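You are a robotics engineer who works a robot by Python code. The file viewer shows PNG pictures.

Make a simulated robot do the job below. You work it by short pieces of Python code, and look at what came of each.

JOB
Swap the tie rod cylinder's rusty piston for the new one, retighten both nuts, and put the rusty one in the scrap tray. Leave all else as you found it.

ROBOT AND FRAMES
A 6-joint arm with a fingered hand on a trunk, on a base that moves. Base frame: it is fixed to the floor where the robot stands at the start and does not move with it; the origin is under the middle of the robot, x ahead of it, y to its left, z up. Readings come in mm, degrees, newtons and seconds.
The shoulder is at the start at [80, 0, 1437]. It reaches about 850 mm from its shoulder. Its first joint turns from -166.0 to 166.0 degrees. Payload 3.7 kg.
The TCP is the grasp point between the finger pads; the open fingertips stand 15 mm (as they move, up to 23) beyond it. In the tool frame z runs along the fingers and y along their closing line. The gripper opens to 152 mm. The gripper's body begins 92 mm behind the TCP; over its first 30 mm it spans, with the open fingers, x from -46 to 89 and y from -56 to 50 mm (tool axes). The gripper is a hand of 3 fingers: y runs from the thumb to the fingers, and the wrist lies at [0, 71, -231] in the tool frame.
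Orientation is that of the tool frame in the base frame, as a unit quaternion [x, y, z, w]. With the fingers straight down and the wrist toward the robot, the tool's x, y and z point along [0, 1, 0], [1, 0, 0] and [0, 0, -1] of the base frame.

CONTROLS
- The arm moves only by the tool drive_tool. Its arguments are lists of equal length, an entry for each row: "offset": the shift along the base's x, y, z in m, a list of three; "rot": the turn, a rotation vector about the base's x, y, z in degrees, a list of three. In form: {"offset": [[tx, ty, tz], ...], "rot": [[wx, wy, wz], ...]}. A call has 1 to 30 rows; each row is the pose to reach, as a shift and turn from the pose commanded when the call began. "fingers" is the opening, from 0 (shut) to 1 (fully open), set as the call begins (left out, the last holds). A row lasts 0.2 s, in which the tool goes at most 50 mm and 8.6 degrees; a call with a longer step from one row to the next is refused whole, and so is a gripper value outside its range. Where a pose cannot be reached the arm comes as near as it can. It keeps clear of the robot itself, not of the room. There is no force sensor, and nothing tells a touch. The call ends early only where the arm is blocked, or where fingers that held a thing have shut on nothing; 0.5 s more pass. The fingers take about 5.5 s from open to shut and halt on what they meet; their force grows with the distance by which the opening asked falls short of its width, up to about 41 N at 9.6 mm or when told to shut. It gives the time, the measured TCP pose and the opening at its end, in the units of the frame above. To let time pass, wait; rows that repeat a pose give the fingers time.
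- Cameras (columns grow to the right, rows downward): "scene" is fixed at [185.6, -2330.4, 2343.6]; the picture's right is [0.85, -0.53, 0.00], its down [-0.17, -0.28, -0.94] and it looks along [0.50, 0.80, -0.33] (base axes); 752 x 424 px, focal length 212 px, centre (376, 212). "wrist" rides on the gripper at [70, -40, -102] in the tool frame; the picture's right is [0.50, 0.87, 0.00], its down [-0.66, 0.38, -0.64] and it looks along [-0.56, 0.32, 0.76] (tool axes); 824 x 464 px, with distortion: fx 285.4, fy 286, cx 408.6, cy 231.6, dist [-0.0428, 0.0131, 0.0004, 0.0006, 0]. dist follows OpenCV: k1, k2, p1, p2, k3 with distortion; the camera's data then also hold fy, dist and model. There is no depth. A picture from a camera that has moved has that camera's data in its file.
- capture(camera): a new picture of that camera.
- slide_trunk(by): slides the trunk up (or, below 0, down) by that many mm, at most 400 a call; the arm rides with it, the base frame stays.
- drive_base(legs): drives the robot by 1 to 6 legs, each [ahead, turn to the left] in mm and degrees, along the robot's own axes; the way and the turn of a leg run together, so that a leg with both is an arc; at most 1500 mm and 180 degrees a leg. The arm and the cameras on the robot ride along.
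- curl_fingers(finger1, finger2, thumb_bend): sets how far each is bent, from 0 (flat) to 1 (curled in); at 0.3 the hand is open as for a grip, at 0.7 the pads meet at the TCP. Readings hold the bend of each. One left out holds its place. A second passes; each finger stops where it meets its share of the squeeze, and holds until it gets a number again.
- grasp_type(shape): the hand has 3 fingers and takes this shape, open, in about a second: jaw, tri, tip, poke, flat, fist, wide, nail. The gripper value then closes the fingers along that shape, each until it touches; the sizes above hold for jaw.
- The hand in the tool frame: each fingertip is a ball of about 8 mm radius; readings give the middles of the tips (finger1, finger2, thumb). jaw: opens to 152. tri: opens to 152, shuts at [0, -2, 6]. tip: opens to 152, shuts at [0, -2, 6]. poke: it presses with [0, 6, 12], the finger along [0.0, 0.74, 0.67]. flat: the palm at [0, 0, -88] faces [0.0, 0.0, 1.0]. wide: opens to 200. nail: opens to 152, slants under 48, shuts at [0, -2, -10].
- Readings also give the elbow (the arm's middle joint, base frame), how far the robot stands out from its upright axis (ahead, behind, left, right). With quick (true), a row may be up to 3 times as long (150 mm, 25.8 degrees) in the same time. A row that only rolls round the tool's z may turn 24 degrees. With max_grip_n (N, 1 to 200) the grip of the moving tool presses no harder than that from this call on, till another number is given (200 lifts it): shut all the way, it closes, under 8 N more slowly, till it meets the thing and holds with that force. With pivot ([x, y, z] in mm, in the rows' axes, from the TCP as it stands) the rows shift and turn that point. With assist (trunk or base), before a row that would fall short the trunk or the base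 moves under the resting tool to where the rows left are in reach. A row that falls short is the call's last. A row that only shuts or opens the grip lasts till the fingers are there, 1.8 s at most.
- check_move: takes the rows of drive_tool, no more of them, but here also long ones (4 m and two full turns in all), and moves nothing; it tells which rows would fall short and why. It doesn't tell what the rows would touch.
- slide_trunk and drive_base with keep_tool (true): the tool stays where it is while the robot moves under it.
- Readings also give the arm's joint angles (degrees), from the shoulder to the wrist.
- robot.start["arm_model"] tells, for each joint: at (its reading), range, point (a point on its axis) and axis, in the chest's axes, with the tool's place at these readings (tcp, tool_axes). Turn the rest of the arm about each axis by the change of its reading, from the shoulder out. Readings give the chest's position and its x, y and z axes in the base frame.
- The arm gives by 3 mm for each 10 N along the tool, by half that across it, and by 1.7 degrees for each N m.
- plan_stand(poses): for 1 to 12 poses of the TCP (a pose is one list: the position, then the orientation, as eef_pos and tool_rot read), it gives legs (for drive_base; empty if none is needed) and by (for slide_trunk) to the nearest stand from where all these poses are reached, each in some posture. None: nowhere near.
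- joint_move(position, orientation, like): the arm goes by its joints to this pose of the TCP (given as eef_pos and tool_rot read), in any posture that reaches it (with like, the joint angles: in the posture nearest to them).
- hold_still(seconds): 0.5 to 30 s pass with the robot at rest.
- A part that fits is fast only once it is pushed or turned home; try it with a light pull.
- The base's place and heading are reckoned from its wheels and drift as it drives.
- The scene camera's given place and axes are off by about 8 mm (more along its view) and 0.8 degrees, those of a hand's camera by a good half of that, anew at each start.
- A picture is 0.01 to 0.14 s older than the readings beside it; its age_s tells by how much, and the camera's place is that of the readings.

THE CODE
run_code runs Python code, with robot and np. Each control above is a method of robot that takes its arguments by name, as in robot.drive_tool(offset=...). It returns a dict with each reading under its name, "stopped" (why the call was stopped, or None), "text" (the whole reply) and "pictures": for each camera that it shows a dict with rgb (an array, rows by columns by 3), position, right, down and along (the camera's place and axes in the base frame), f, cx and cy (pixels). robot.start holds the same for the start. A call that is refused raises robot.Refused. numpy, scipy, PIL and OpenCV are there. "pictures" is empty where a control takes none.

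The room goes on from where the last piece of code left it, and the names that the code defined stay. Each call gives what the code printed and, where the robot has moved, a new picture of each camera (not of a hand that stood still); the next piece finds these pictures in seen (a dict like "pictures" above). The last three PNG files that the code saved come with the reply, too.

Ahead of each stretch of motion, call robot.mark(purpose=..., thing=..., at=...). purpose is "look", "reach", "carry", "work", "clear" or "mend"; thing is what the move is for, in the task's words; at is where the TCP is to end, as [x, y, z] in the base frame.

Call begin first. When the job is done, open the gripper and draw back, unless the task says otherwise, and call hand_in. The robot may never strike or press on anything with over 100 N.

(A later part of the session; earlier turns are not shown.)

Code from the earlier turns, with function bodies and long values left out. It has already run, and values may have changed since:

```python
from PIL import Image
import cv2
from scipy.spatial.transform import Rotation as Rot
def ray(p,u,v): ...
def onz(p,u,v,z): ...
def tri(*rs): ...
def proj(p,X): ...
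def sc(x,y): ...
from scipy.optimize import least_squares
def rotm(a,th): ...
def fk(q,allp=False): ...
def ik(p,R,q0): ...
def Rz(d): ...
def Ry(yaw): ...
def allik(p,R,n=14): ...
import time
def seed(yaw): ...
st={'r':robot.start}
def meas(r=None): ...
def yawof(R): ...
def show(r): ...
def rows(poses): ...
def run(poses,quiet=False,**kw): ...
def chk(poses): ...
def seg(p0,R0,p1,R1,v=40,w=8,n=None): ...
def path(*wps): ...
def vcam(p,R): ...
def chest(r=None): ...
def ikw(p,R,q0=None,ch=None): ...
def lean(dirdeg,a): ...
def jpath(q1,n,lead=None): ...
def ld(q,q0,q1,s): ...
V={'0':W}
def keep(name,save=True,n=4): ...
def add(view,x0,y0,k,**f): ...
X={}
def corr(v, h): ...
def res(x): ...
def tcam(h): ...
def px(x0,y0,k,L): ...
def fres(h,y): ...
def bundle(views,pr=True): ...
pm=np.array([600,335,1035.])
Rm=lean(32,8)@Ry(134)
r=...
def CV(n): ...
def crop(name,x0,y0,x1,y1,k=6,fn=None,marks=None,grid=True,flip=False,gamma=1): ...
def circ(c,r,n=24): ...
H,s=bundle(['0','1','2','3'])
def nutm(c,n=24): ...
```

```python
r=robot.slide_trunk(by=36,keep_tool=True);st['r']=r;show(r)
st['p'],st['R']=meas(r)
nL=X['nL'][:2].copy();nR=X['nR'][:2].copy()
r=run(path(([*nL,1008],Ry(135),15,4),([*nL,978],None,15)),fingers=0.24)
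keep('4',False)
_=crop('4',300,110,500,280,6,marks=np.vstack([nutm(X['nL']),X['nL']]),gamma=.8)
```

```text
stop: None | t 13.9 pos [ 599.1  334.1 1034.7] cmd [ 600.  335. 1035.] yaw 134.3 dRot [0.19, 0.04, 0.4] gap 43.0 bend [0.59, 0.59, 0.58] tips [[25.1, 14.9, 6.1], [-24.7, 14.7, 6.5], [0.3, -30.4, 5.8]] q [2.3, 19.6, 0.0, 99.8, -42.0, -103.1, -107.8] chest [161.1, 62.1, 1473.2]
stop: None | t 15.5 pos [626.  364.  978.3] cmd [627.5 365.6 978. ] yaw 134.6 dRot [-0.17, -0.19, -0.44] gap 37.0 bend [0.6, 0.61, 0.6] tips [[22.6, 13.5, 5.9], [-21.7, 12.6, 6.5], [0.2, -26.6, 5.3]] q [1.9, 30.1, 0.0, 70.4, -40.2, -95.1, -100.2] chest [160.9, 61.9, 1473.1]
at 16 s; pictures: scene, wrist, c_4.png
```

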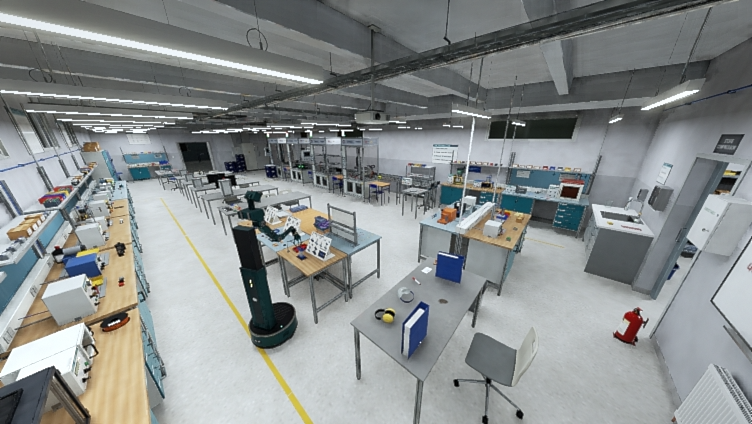

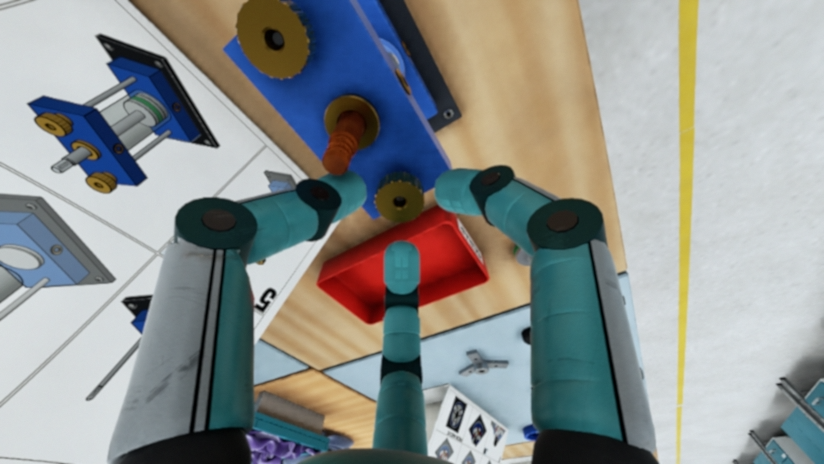

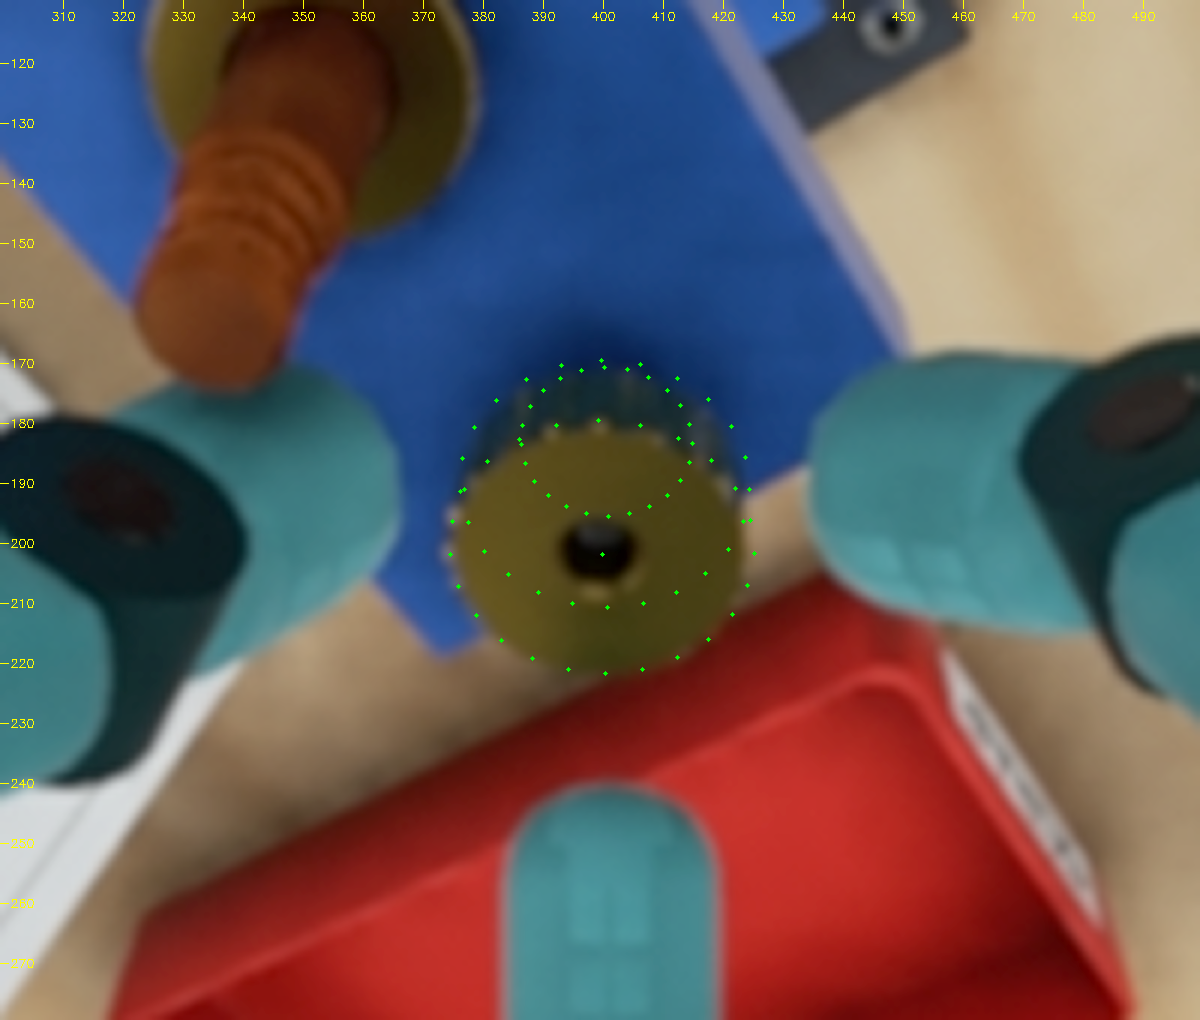

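```python
def sync(): st['p'],st['R']=meas()
sync()
r=run(path(([*nL,958.5],Ry(135),10)),fingers=0.22)
keep('5',False)
_=crop('5',300,110,500,280,6,marks=np.vstack([circ(X['nL'],13),X['nL']]),gamma=.8)
def turn(xy,z0,z1,y0,y1,n):
    return [(np.array([*xy,z0+(z1-z0)*i/n]),Ry(y0+(y1-y0)*i/n)) for i in range(1,n+1)]
_=chk(turn(nL,958.5,958.5,135,200,8))
```

```text
stop: None | t 16.4 pos [628.8 365.2 959.2] cmd [627.5 365.6 958.5] yaw 135.2 dRot [0.17, 0.19, 0.18] gap 33.1 bend [0.61, 0.62, 0.61] tips [[20.7, 12.0, 5.9], [-21.2, 12.2, 6.3], [0.3, -23.7, 5.7]] q [2.2, 30.5, 0.0, 65.7, -39.5, -91.4, -98.1] chest [161.3, 62.4, 1473.1]
every row is in reach
fingertips at the last pose, as now bent (base frame): [[625.0, 342.0, 953.0], [610.0, 382.0, 953.0], [651.0, 375.0, 953.0]]
at 16 s; pictures: scene, wrist, c_5.png
```

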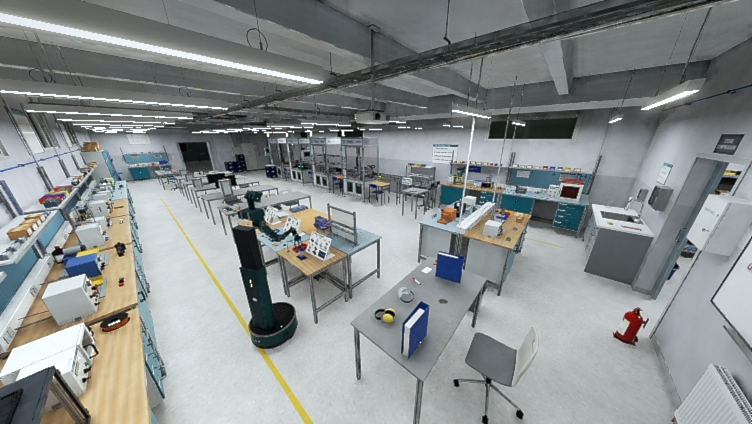

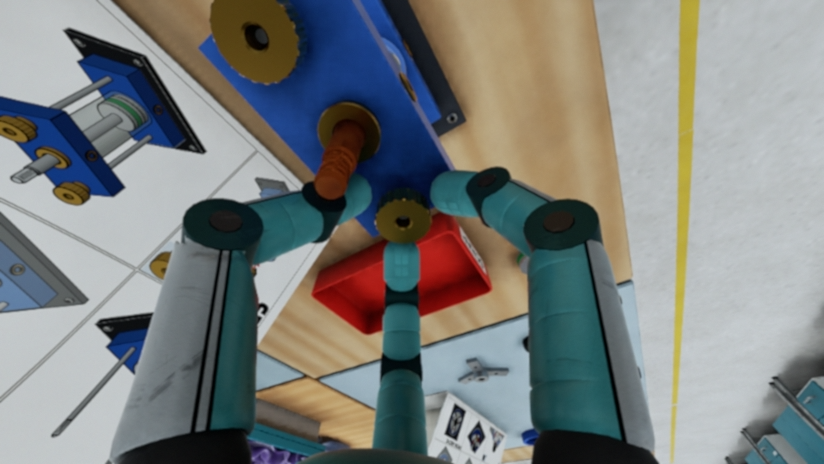

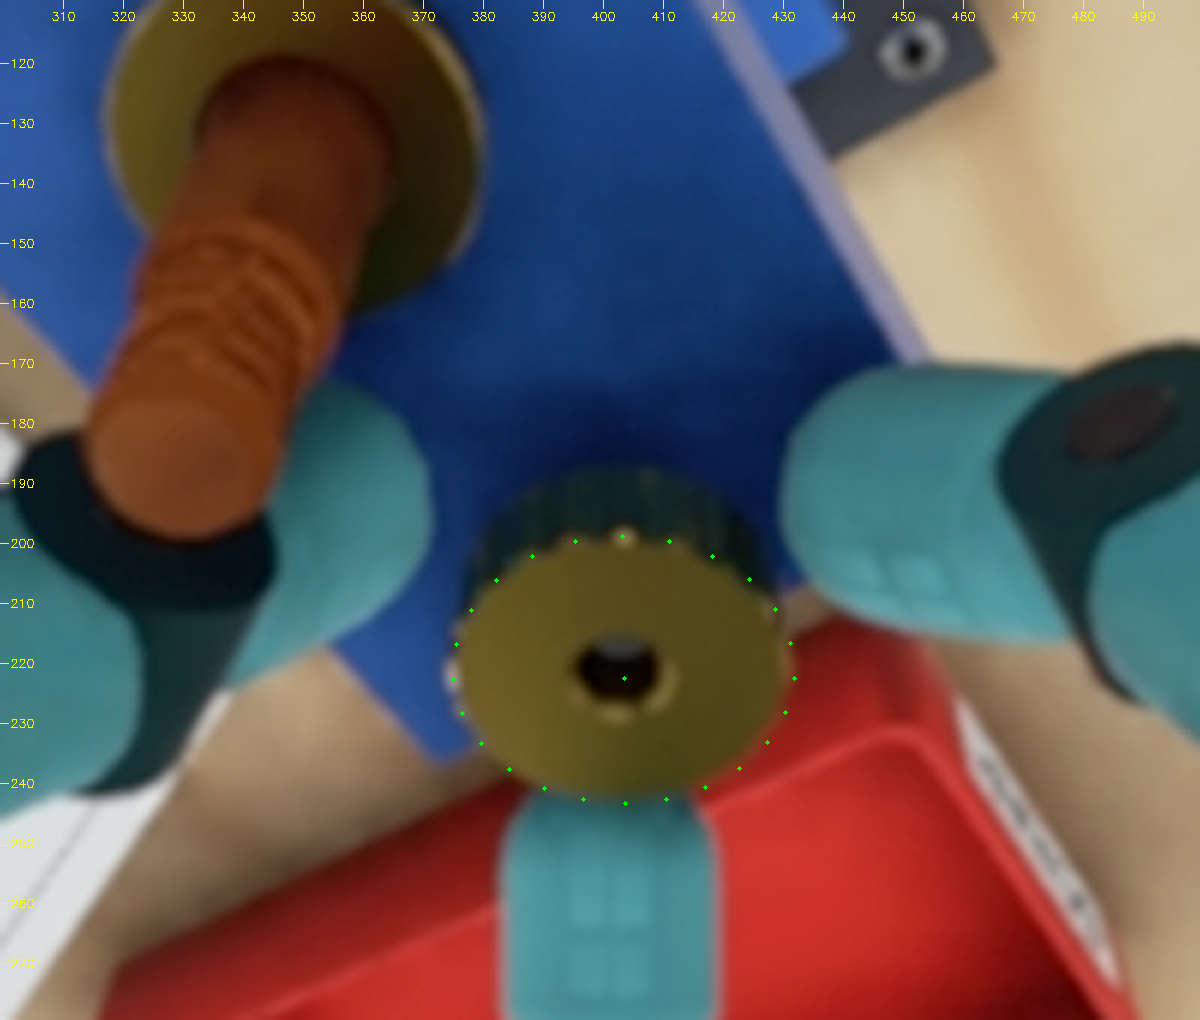

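```python
def trim(g=0.5):
    p,R=meas();st['p']=st['p']+g*(p-st['p']);st['R']=Rot.from_rotvec(g*Rot.from_matrix(R@st['R'].T).as_rotvec()).as_matrix()@st['R']
trim(.6)
robot.mark(purpose='work',thing='left nut',at=[*nL,958.5])
r=run([([*nL,958.3],Ry(135))],fingers=0.0,max_grip_n=22)
keep('6',False)
r=run(turn(nL,958.3,958.6,135,199,8))
keep('7',False)
def side(names,box=(330,160,480,270),k=6,fn='side.png',marks=None,gamma=.75,cols=2):
    ims=[crop(n,*box,k,False,marks=marks,gamma=gamma) for n in names]
    while len(ims)%cols: ims.append(ims[0]*0)
    Image.fromarray(np.vstack([np.hstack(ims[i:i+cols]) for i in range(0,len(ims),cols)])).save(fn)
side(['6','7'],marks=np.vstack([circ(X['nL'],13),X['nL']]))
```

```text
stop: None | t 17.0 pos [627.9 366.1 959.4] cmd [627.5 365.6 958.3] yaw 135.2 dRot [0.17, 0.19, 0.18] gap 22.4 bend [0.63, 0.64, 0.64] tips [[18.1, 10.2, 7.0], [-17.1, 10.5, 7.2], [0.4, -20.0, 5.7]] q [2.0, 30.7, 0.0, 65.3, -39.5, -91.3, -97.8] chest [161.2, 62.3, 1473.1]
stop: None | t 19.2 pos [626.5 368.4 958.8] cmd [627.5 365.6 958.6] yaw -160.5 dRot [-0.03, 0.16, 0.54] gap 23.5 bend [0.64, 0.66, 0.64] tips [[17.2, 9.9, 5.8], [-14.9, 7.9, 5.9], [-0.7, -18.3, 5.9]] q [8.1, 19.7, 0.0, 83.4, -10.2, -64.5, -164.4] chest [160.3, 61.9, 1473.3]
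at 19 s; pictures: scene, wrist, side.png
```

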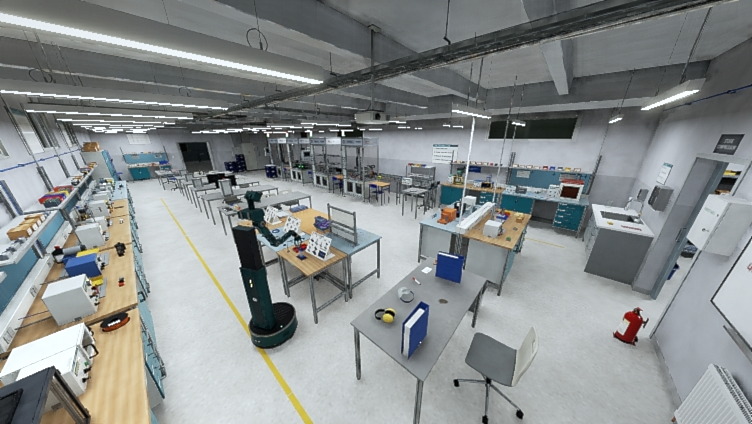

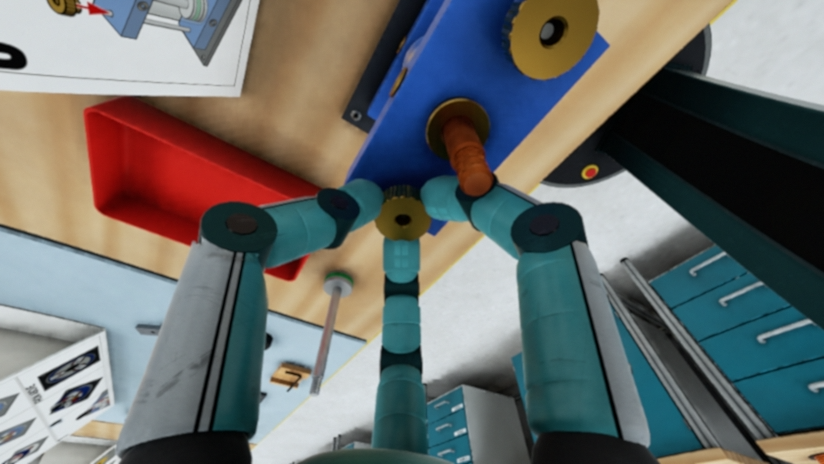

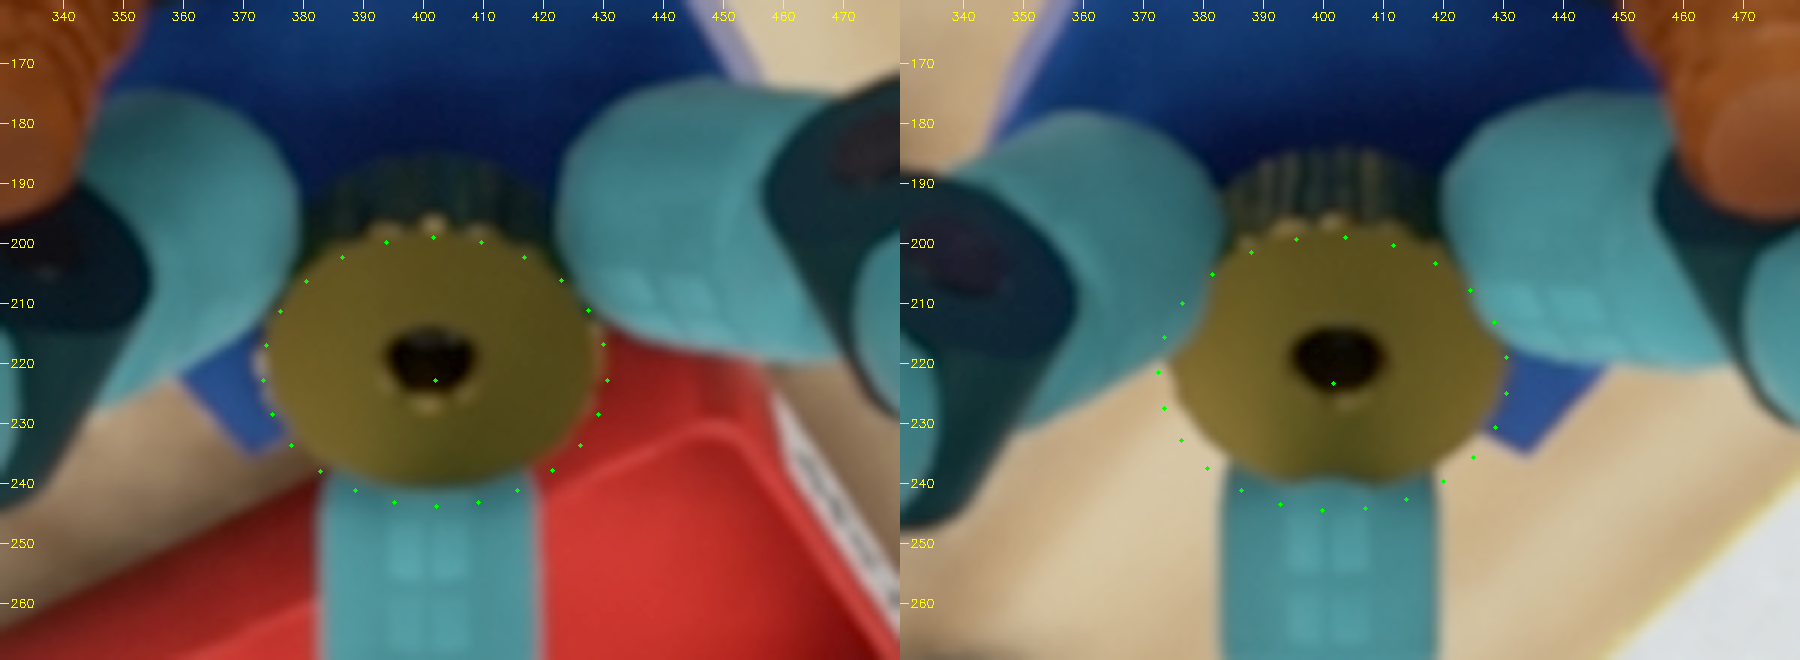

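```python
r=run([([*nL,958.6],Ry(199))],fingers=0.225)
keep('8',False)
r=run(turn(nL,958.6,958.6,199,135,4))
keep('9',False)
side(['5','9','8'],marks=np.vstack([circ(X['nL'],13),X['nL'],X['cbtL'],X['cftL']]))
```

```text
stop: None | t 20.6 pos [629.2 367.  960. ] cmd [627.5 365.6 958.6] yaw -160.6 dRot [0.07, 0.09, 0.38] gap 33.4 bend [0.62, 0.62, 0.61] tips [[21.0, 11.7, 6.1], [-20.6, 12.0, 6.6], [0.2, -23.2, 4.6]] q [8.3, 19.8, 0.0, 83.5, -10.2, -64.5, -164.4] chest [160.5, 61.8, 1474.0]
stop: None | t 21.9 pos [628.2 365.9 959.7] cmd [627.5 365.6 958.6] yaw 134.8 dRot [0.18, -0.42, -0.18] gap 34.7 bend [0.61, 0.61, 0.6] tips [[22.5, 12.8, 6.1], [-21.8, 12.8, 5.5], [-0.6, -25.0, 6.3]] q [1.8, 30.3, 0.0, 66.0, -40.1, -91.5, -97.4] chest [160.7, 62.1, 1474.0]
at 22 s; pictures: scene, wrist, side.png
```

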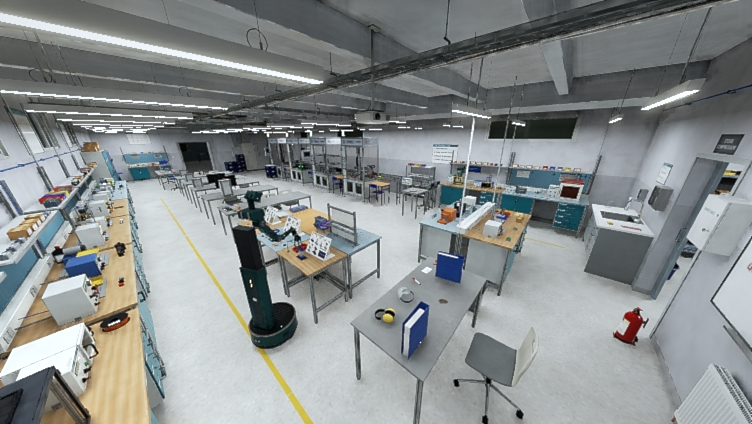

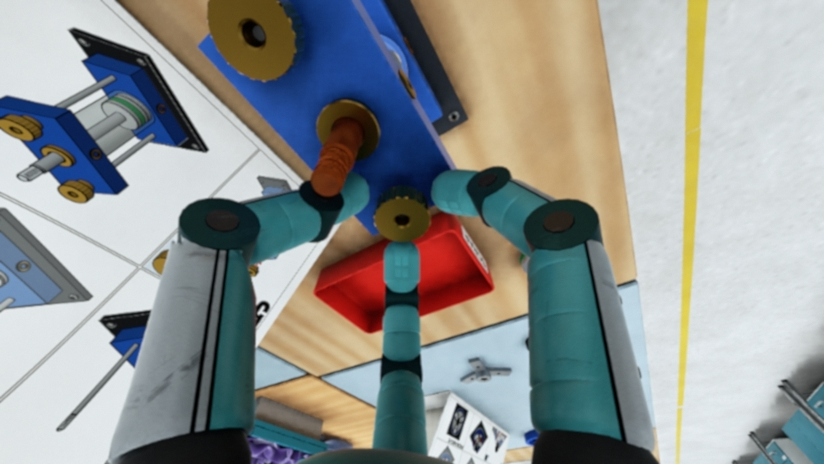

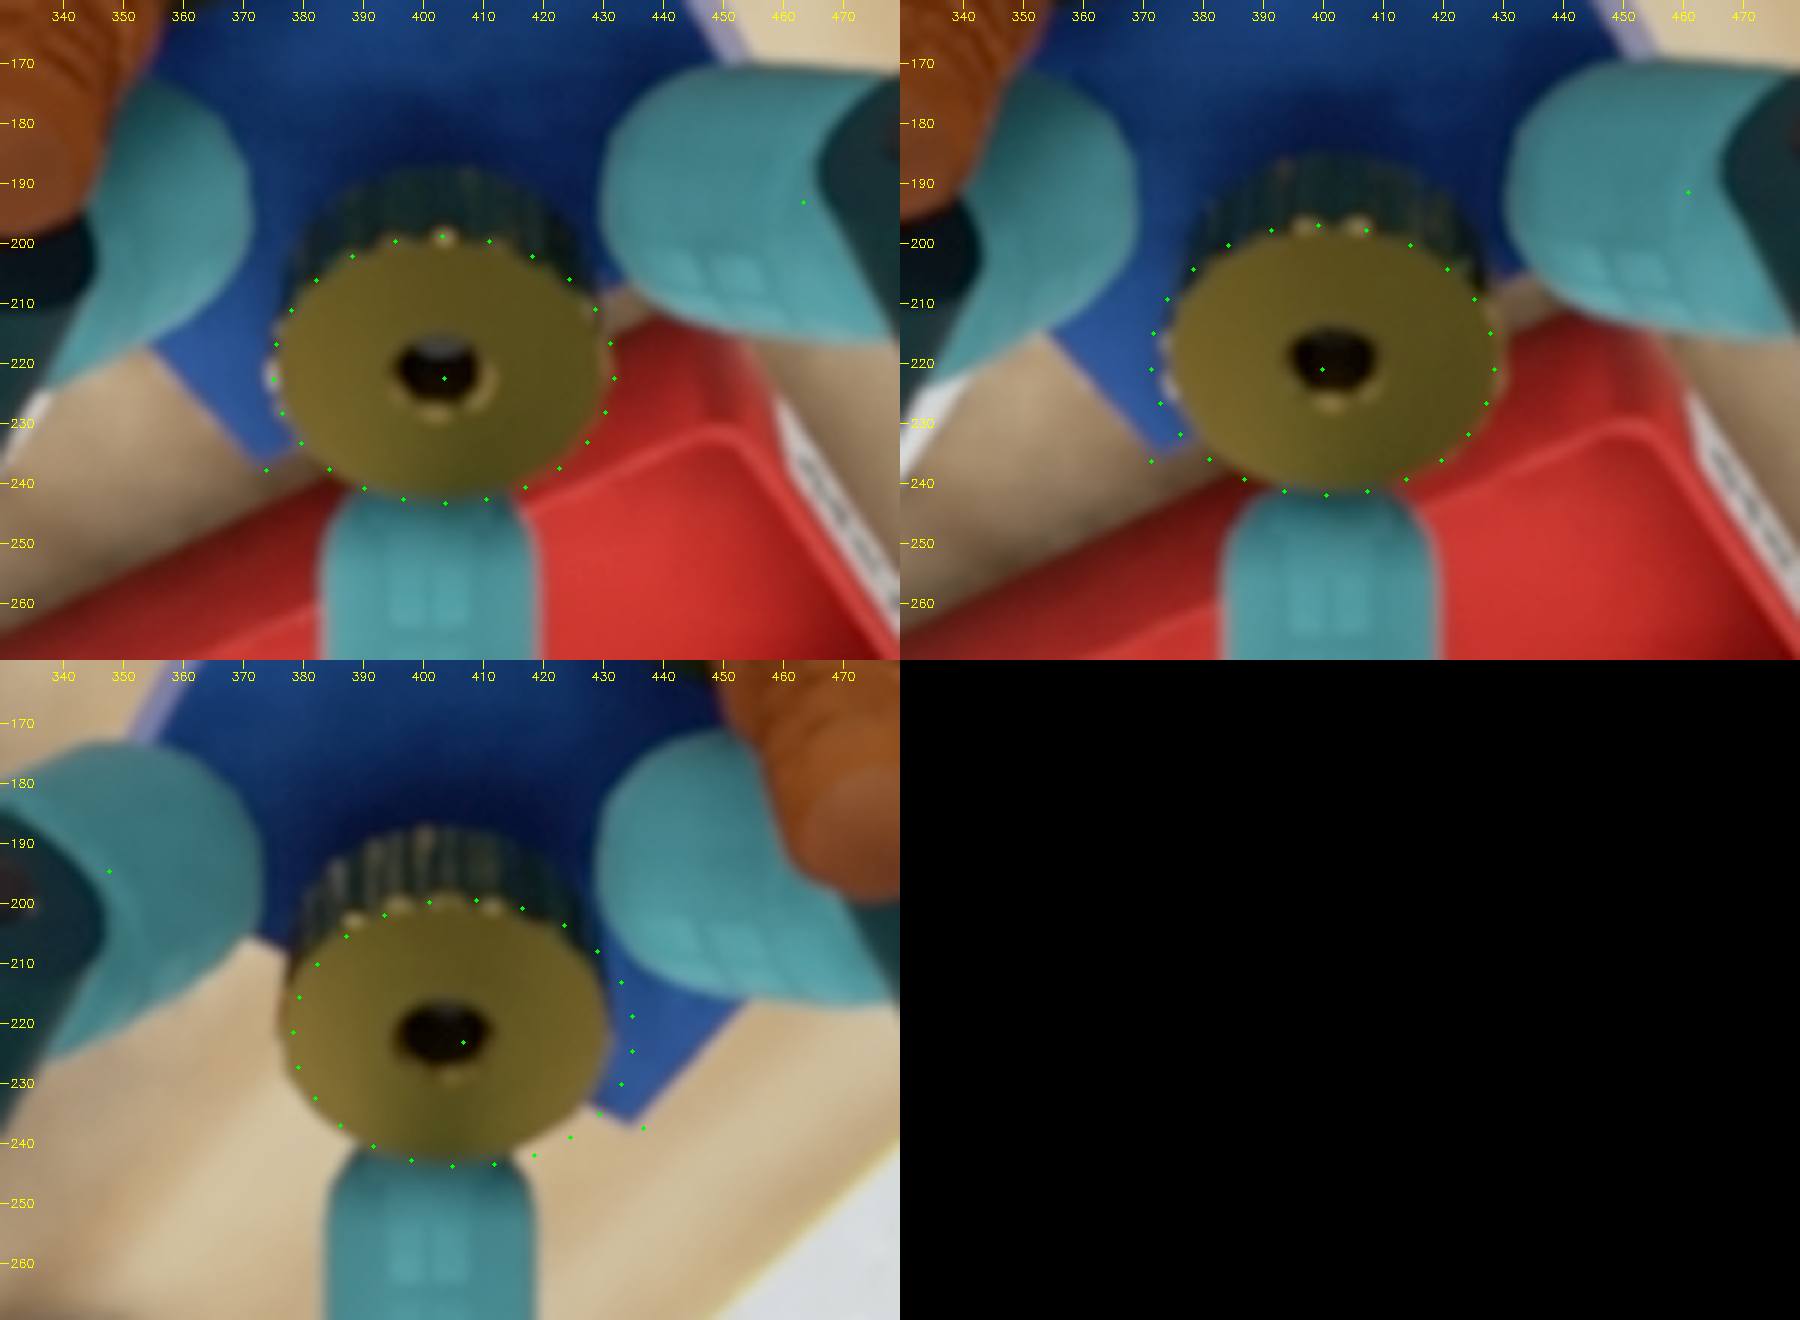

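```python
from scipy.ndimage import map_coordinates,gaussian_filter
def feat(rgb):
    f=np.sqrt(rgb.astype(float)/255)
    return gaussian_filter(f,(0.5,0.5,0))
def tealmask(rgb):
    r,g,b=[rgb[...,i].astype(float)+1 for i in range(3)]
    m=(g>1.45*r)&(b<1.35*g)&(b>0.8*g)&(g>22)
    return cv2.morphologyEx(m.astype(np.uint8),cv2.MORPH_OPEN,np.ones((4,4),np.uint8))
def Lseg(a,b,n=12,m=.06):
    a=np.array(a,float);b=np.array(b,float);t=np.linspace(m,1-m,n)[:,None];d=(b-a)/np.linalg.norm(b-a)
    return np.hstack([a+(b-a)*t,np.tile(d,(n,1))])
def Lcirc(c,r,n=36,R=np.eye(3),a0=0,a1=360):
    a=np.radians(np.linspace(a0,a1,n,endpoint=False))
    return np.hstack([np.array(c,float)+r*np.stack([np.cos(a),np.sin(a),0*a],1)@R.T,np.stack([-np.sin(a),np.cos(a),0*a],1)@R.T])
def Lcyl(a,b,r,cam,n=10):
    a=np.array(a,float);b=np.array(b,float);ax=(b-a)/np.linalg.norm(b-a);w=cam['position']-a;w-=ax*(w@ax);D=np.linalg.norm(w);w/=D;s=np.cross(ax,w)
    return np.vstack([Lseg(a+o,b+o,n) for o in (r*(w*r/D+sg*s*np.sqrt(1-(r/D)**2)) for sg in(1,-1))])
def wcorr(v,d):
    # world shift (mm) and turn (deg) about the TCP
    p=v['pose'][0];Q=Rot.from_rotvec(np.radians(d[3:6])).as_matrix();o=dict(v)
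    o.update(position=p+d[:3]+Q@(v['position']-p),right=Q@v['right'],down=Q@v['down'],along=Q@v['along'],pose=(p+d[:3],Q@v['pose'][1]));return o
def search(v,cam,E,w):
    if 'F' not in v: v['F']=feat(v['rgb']);v['M']=tealmask(v['rgb'])
    uv=proj(cam,E[:,:3]);t=proj(cam,E[:,:3]+.2*E[:,3:])-uv;t/=np.linalg.norm(t,axis=1)[:,None]+1e-9;nn=np.stack([-t[:,1],t[:,0]],1)
    ss=np.arange(-w-1,w+1.01,.25);Q=uv[:,None]+nn[:,None]*ss[None,:,None]
    col=np.stack([map_coordinates(v['F'][...,c],[Q[...,1],Q[...,0]],order=1,mode='nearest') for c in range(3)],-1)**2
    g=np.linalg.norm(col[:,8:]-col[:,:-8],axis=-1);s2=ss[4:-4]
    i=g.argmax(1);ok=(i>0)&(i<len(s2)-1);i=np.clip(i,1,len(s2)-2);k=np.arange(len(i))
    a,b,c=g[k,i-1],g[k,i],g[k,i+1];off=s2[i]+.25*np.clip(.5*(a-c)/(a-2*b+c-1e-12),-1,1)
    ok&=(b>.035)&(map_coordinates(v['M'],[Q[...,1],Q[...,0]],order=0).max(1)==0)&(uv[:,0]>4)&(uv[:,0]<820)&(uv[:,1]>4)&(uv[:,1]<460)&((E[:,:3]-cam['position'])@cam['along']>20)
    return uv+nn*off[:,None],nn,ok
def efit(views,model,x0,sx,ws=(5,3,2,2),sp=(.8,.2),draw=None,k=5,fn='fit.png',quiet=False):
    nv=len(views);nx=len(x0);x0=np.array(x0,float);z=np.r_[x0,np.zeros(6*nv)];base=[CV(n) for n in views]
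    sg=np.r_[sx,np.tile([sp[0]]*3+[sp[1]]*3,nv)];z0=z.copy()
    cams=lambda z:[wcorr(b,z[nx+6*i:nx+6*i+6]) for i,b in enumerate(base)]
    for w in ws:
        T=[search(V[n],c,model(z[:nx],c,n),w) for n,c in zip(views,cams(z))]
        def res(z,raw=False):
            o=np.concatenate([((proj(c,model(z[:nx],c,n)[:,:3])-t[0])*t[1]).sum(1)[t[2]] for n,c,t in zip(views,cams(z),T)])
            if raw: return o
            sc_=.3*w;return np.r_[np.sign(o)*sc_*np.sqrt(np.log1p((o/sc_)**2))/.6,(z-z0)/sg]
        s=least_squares(res,z,x_scale=sg,diff_step=None,max_nfev=15);z=s.x
    o=res(z,True);sd=np.sqrt(np.diag(np.linalg.inv(s.jac.T@s.jac)))
    if not quiet: print('fit',z[:nx].round(2).tolist(),'+-',sd[:nx].round(2).tolist(),'n',len(o),'med %.2f'%np.median(np.abs(o)),'cam',z[nx:].reshape(-1,6).round(2).tolist())
    cs=cams(z)
    if draw:
        ims=[]
        for n,c,t in list(zip(views,cs,T))[-2:]:
            im=crop(n,*draw,k,False,gamma=.75)
            for (u,v_),ok in zip(proj(c,model(z[:nx],c,n)[:,:3]),t[2]):
                if abs(u)<3000 and abs(v_)<3000: cv2.circle(im,(int((u-draw[0]+.5)*k),int((v_-draw[1]+.5)*k)),2,(0,255,0) if ok else (255,0,255),-1)
            ims.append(im)
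        Image.fromarray(np.hstack(ims)).save(fn)
    return z[:nx],cs
def frame(cx,cy,ang):
    A=np.array([np.cos(np.radians(ang)),np.sin(np.radians(ang)),0]);B=np.array([A[1],-A[0],0])
    return lambda a,b,z: np.array([cx,cy,z])+a*A+b*B
def rect(F,a,b,z,n=(16,8)): 
    return [Lseg(F(-a,-b,z),F(a,-b,z),n[0]),Lseg(F(-a,b,z),F(a,b,z),n[0]),Lseg(F(a,-b,z),F(a,b,z),n[1]),Lseg(F(-a,-b,z),F(-a,b,z),n[1])]
def m_full(x,c,n):
    cx,cy,ang,ha,hb,zc,zb,sp_,zn,rn,zbu,rbu,zr,rr,pa,pb,zp=x;F=frame(cx,cy,ang)
    E=rect(F,ha,hb,zc)+[Lcirc(F(-sp_,0,zn),rn),Lcirc(F(0,0,zbu),rbu),Lcyl(F(0,0,946),F(0,0,968),rr,c,6)]
    w=c['position']-F(0,0,0);th=np.degrees(np.arctan2(w[1],w[0]))
    E+=[Lcirc(F(0,0,zr),4.8,10,a0=th+100,a1=th+260),Lseg(F(pa,-pb,zp),F(pa,0,zp),6)]
    if n!='8':E+=[Lcirc(F(sp_,0,zn),rn),Lseg(F(-ha,-hb,zb),F(ha,-hb,zb),16)]
    else: E+=[Lseg(F(-ha,hb,zb),F(ha,hb,zb),16)]
    return np.vstack(E)
t=time.time()
G,cs=efit(['1','2','3','4','5','8'],m_full,[639.8,325.5,107,54,27.5,939.5,919.8,42,957,13,942.5,12.5,983,6,75,45,808],[3,3,1]+[2]*11+[8,1,3],draw=(190,0,610,250),k=2)
print(time.time()-t)
for c in cs: print(c['pose'][0])
```

```text
fit [640.09, 325.75, 106.68, 54.0, 27.98, 938.66, 919.66, 42.12, 956.75, 12.76, 943.06, 13.02, 983.27, 5.99, 76.48, 45.0, 805.35] +- [0.4, 0.36, 0.1, 0.16, 0.09, 0.48, 0.53, 0.13, 0.45, 0.05, 0.48, 0.05, 0.4, 0.05, 0.36, 1.0, 1.15] n 938 med 0.22 cam [[-0.51, -0.03, -0.01, 0.05, -0.01, -0.07], [0.45, 0.1, 0.17, 0.02, -0.01, -0.07], [0.21, 0.18, -0.25, -0.01, 0.11, -0.03], [0.12, -0.18, 0.43, -0.15, 0.08, 0.03], [0.2, 0.45, 0.04, 0.11, -0.02, 0.09], [-0.49, -0.53, -0.13, -0.07, 0.18, -0.0]]
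5.509116172790527
[ 515.   388.9 1034.7]
[ 544.   262.9 1075.3]
[ 599.2  334.2 1034.9]
[626.1 363.8 978.7]
[629.  365.6 959.2]
[628.7 366.5 959.9]
at 22 s; pictures: fit.png
```

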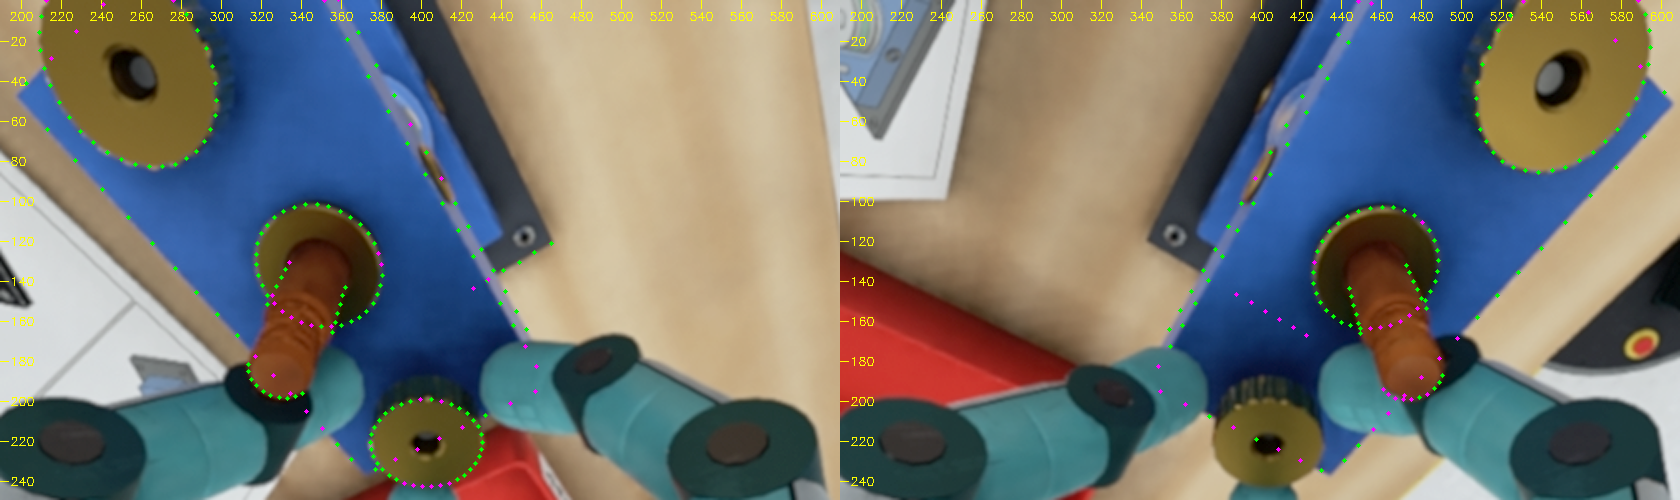

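```python
FC=frame(*G[:3]);nL=FC(42.1,0,0)[:2];nR=FC(-42.1,0,0)[:2];cC=G[:2].copy()
def m_static(c,other=None):
    E=rect(FC,54,28,938.7)+[Lcirc(FC(0,0,943.06),13),Lcyl(FC(0,0,946),FC(0,0,968),6,c,6)]
    w=c['position']-FC(0,0,0);th=np.degrees(np.arctan2(w[1],w[0]));b=w@(FC(0,1,0)-FC(0,0,0))
    E+=[Lcirc(FC(0,0,983.27),4.8,10,a0=th+100,a1=th+260)]
    if abs(b)>30: E+=[Lseg(FC(-54,28*np.sign(b),919.66),FC(54,28*np.sign(b),919.66),16)]
    if other: E+=[Lcirc(FC(other*42.1,0,956.75),12.76)]
    return E
def nutz(name,sgn,z0,other=True,**kw):
    x,cs=efit([name],lambda x,c,n:np.vstack(m_static(c,-sgn if other else None)+[Lcirc(FC(sgn*42.1,0,x[0]),12.76,48)]),[z0],[5],quiet=True,**kw)
    print(name,'nut top %.2f'%x[0],'true tcp-nut',(cs[0]['pose'][0]-FC(sgn*42.1,0,x[0])).round(1))
    return x[0]
nutz('5',1,957);nutz('8',1,957);nutz('9',1,957)
st['p']=st['p']+np.array([.5,.2,.9])
cnt={'L':1,'R':0}
def stroke(xy,z,y0,y1,dz,F=12,op=0.225,back=True,q=True):
    r=run([([*xy,z],Ry(y0))],q,fingers=0.0,max_grip_n=F)
    if r['stopped']: return r
    r=run(turn(xy,z,z+dz,y0,y1,5),q)
    if r['stopped'] or not back: return r
    return run([([*xy,z+dz],Ry(y1))]+turn(xy,z+dz,z+dz,y1,y0,4),q,fingers=op)
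zt=957.2
for i in range(2):
    r=stroke(nL,zt+1.5,135,199,.3,q=False);cnt['L']+=1
    if r['stopped']:break
    n='L%d'%cnt['L'];keep(n,False,2);zt=nutz(n,1,zt+.3)
side(['5','9','L2','L3'])
```

```text
5 nut top 956.66 true tcp-nut [ 1.  -0.4  2.6]
8 nut top 956.53 true tcp-nut [0.6 0.4 3.3]
9 nut top 956.81 true tcp-nut [ 1.5 -0.1  3.2]
stop: None | t 23.3 pos [627.1 367.1 958.4] cmd [628.  366.1 958.7] yaw 135.2 dRot [0.32, 0.13, 0.18] gap 19.5 bend [0.64, 0.65, 0.65] tips [[16.3, 9.0, 6.0], [-14.9, 9.3, 5.6], [0.1, -19.3, 6.1]] q [2.0, 30.5, 0.0, 65.3, -39.6, -91.2, -97.5] chest [160.5, 61.4, 1474.0]
stop: None | t 24.8 pos [626.9 367.2 958.6] cmd [628.  366.1 959. ] yaw -160.6 dRot [0.04, 0.25, 0.38] gap 19.6 bend [0.64, 0.65, 0.65] tips [[16.5, 9.7, 7.6], [-14.9, 9.3, 5.6], [0.1, -17.6, 6.2]] q [8.3, 19.8, 0.0, 83.3, -10.1, -64.5, -164.4] chest [159.1, 61.2, 1473.1]
stop: None | t 27.1 pos [627.5 366.9 958.2] cmd [628.  366.1 959. ] yaw 135.2 dRot [0.0, 0.0, 0.18] gap 33.4 bend [0.61, 0.61, 0.61] tips [[22.1, 14.0, 6.1], [-21.9, 12.7, 5.6], [-0.7, -25.9, 6.4]] q [1.9, 30.6, 0.0, 65.1, -39.8, -91.2, -97.6] chest [160.2, 61.4, 1472.5]
L2 nut top 956.96 true tcp-nut [-0.  -0.2  0.4]
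stop: None | t 28.6 pos [627.7 365.9 957. ] cmd [628.  366.1 958.5] yaw 135.4 dRot [-0.15, 0.06, 0.43] gap 20.4 bend [0.64, 0.65, 0.65] tips [[16.6, 9.3, 5.8], [-15.8, 8.6, 5.9], [-0.2, -17.8, 5.5]] q [2.0, 30.8, 0.0, 64.7, -39.8, -91.0, -97.8] chest [160.0, 61.0, 1472.5]
stop: None | t 30.1 pos [628.2 367.7 957.3] cmd [628.  366.1 958.8] yaw -160.7 dRot [-0.07, -0.09, 0.28] gap 19.4 bend [0.64, 0.65, 0.65] tips [[16.6, 9.3, 5.8], [-15.0, 9.0, 6.7], [0.6, -16.8, 6.2]] q [8.1, 19.8, 0.0, 83.2, -10.5, -64.3, -164.2] chest [160.5, 62.1, 1473.3]
stop: None | t 32.5 pos [627.1 368.  957.8] cmd [628.  366.1 958.8] yaw 135.3 dRot [0.41, -0.08, 0.28] gap 33.6 bend [0.61, 0.61, 0.61] tips [[22.2, 13.4, 5.4], [-22.0, 13.0, 5.9], [0.1, -25.1, 5.7]] q [1.9, 30.5, 0.0, 65.5, -39.6, -91.2, -97.7] chest [160.9, 62.0, 1473.3]
L3 nut top 957.11 true tcp-nut [-1.1  2.2  0.7]
at 32 s; pictures: scene, wrist, side.png
```

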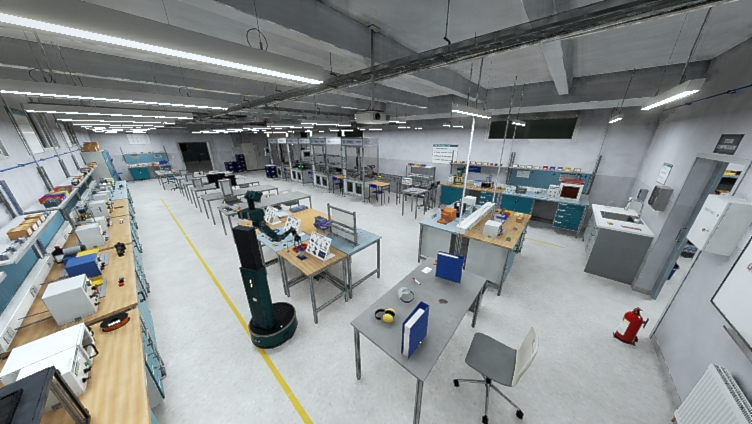

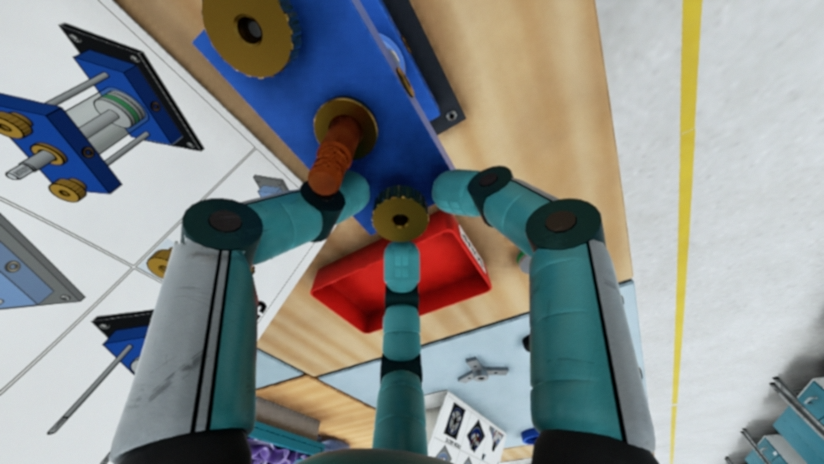

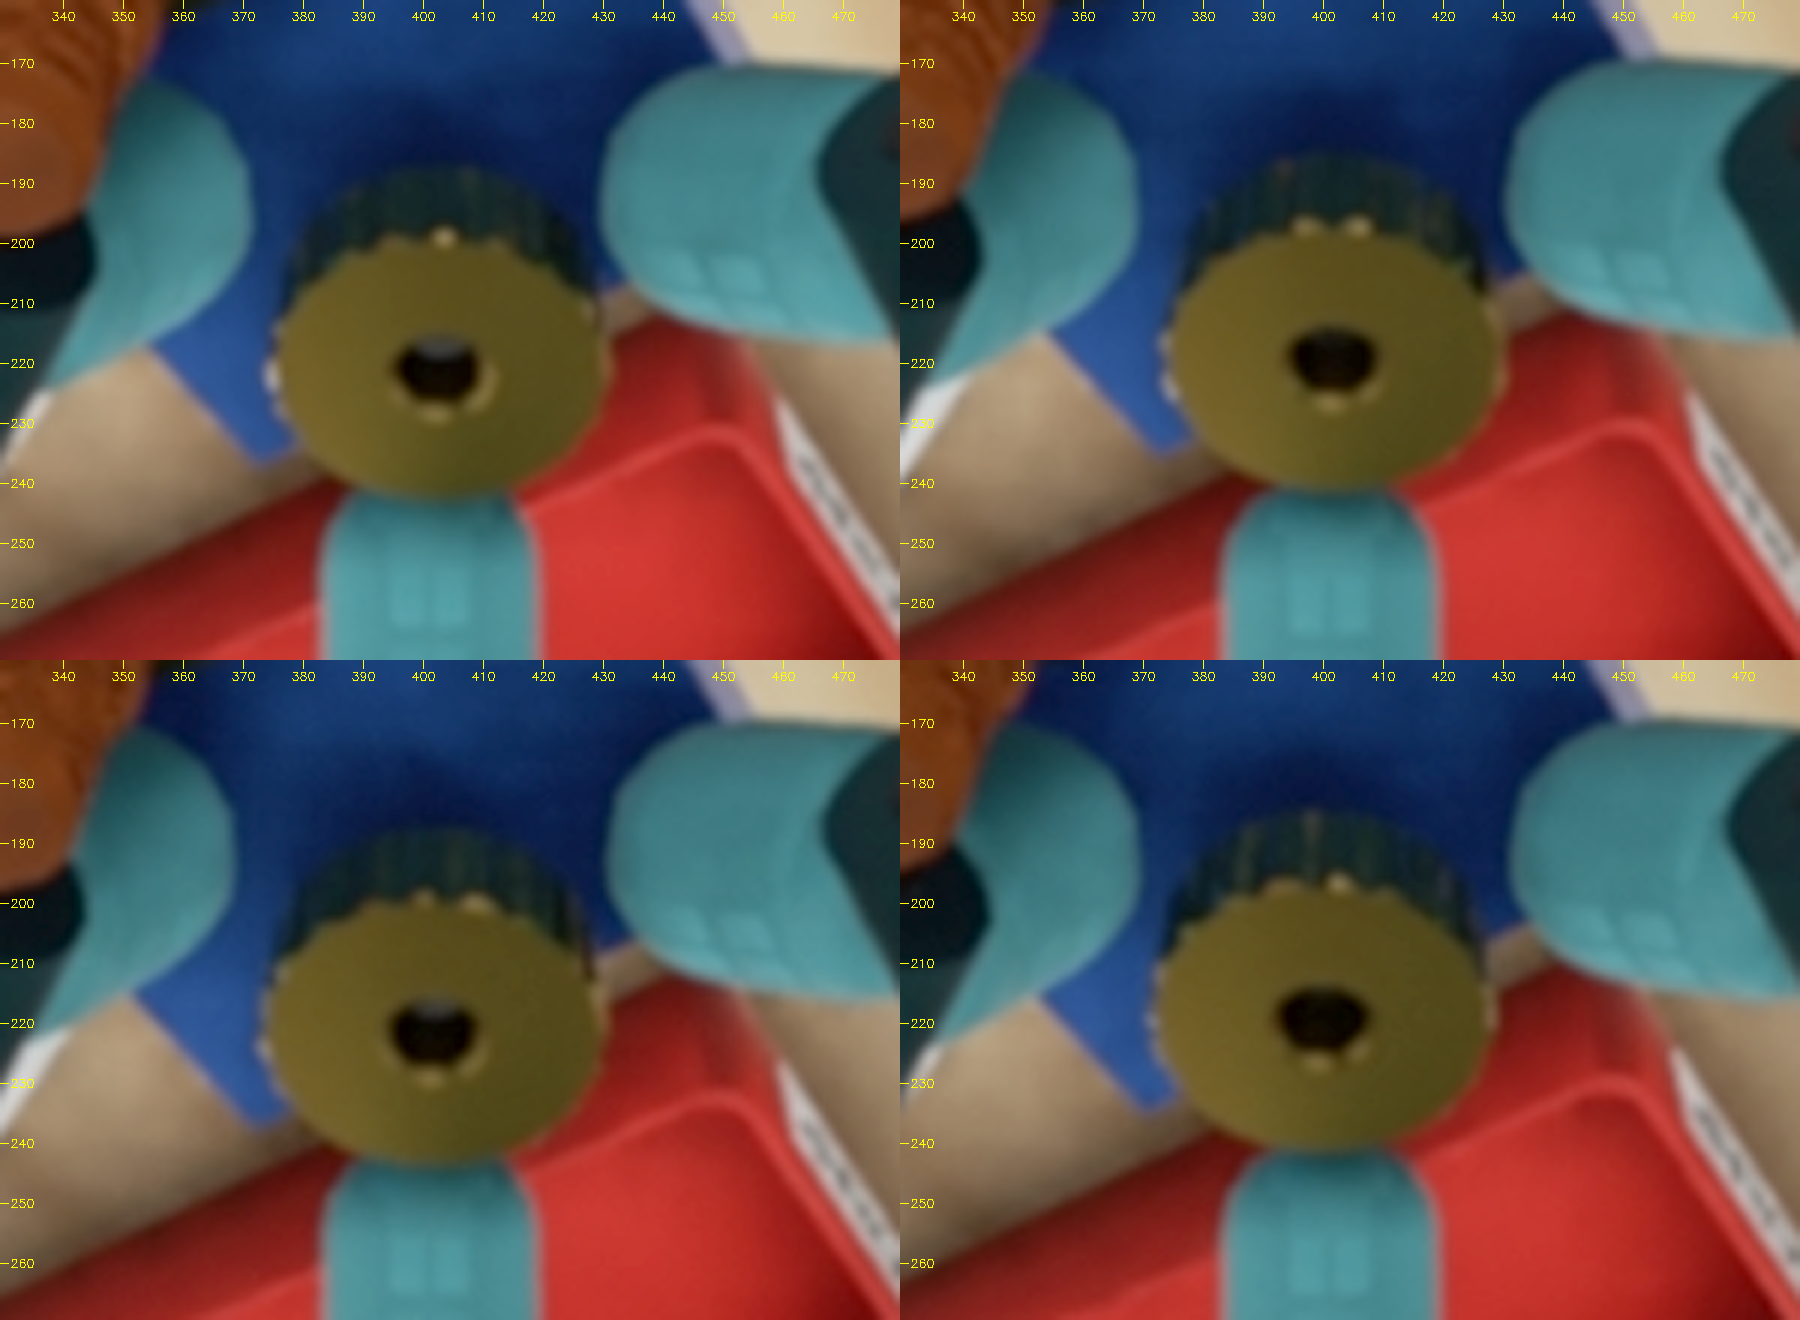

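```python
def fwd(xy,z,y0,y1,dz,F=12):
    sg=np.sign(y1-y0)
    return run([([*xy,z],Ry(y0+sg*.5)),([*xy,z],Ry(y0+sg*1.5))]+turn(xy,z,z+dz,y0+sg*1.5,y1,5),True,fingers=0.0,max_grip_n=F)
def back(xy,z0,z1,y0,y1,op=0.225):
    sg=np.sign(y1-y0)
    return run([([*xy,z0-.1],Ry(y0+sg*.3)),([*xy,z0-.3],Ry(y0+sg*.7)),([*xy,z0-.5],Ry(y0+sg*3))]+turn(xy,z0-.5,z1,y0+sg*3,y1,4),True,fingers=op)
LOG=[]
def loosen(sd,nmax,y0,y1,other=True):
    global zt
    xy,sgn=(nL,1) if sd=='L' else (nR,-1)
    for i in range(nmax):
        r=fwd(xy,zt+1,y0,y1,2.2);cnt[sd]+=1
        if r['stopped']:return 'stopped'
        n='%s%da'%(sd,cnt[sd]);keep(n,False,1);za=nutz(n,sgn,zt+.5,other);print('   gap',r['finger_gap'],r['clock'])
        if za>zt+1.1: return 'free?'
        r=back(xy,zt+3.2,zt+1.2,y1,y0)
        if r['stopped']:return 'stopped'
        n='%s%d'%(sd,cnt[sd]);keep(n,False,1);zb=nutz(n,sgn,zt+.2,other);LOG.append((n,za,zb))
        if abs(zb-zt)>.8: return 'odd'
        zt=zb
st['p']=st['p']+np.array([-.3,.8,-.6])
print(loosen('L',4,134.5,199.5))
side(['L4a','L4','L%da'%cnt['L'],list(V)[-1]])
```

```text
L4a nut top 957.02 true tcp-nut [0.9 1.9 2.2]
   gap 20.5 35.1
L4 nut top 957.46 true tcp-nut [ 1.9 -0.1  0.4]
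L5a nut top 957.35 true tcp-nut [-0.6  1.3  1.7]
   gap 23.0 38.8
L5 nut top 957.62 true tcp-nut [ 0.9 -0.8  0.7]
L6a nut top 957.46 true tcp-nut [4.3 1.9 2.3]
   gap 18.6 42.9
L6 nut top 957.66 true tcp-nut [ 0.4  0.4 -0.2]
L7a nut top 957.56 true tcp-nut [1.5 2.4 3.1]
   gap 19.0 46.7
L7 nut top 958.00 true tcp-nut [2.8 0.  0.1]
None
at 49 s; pictures: scene, wrist, side.png
```

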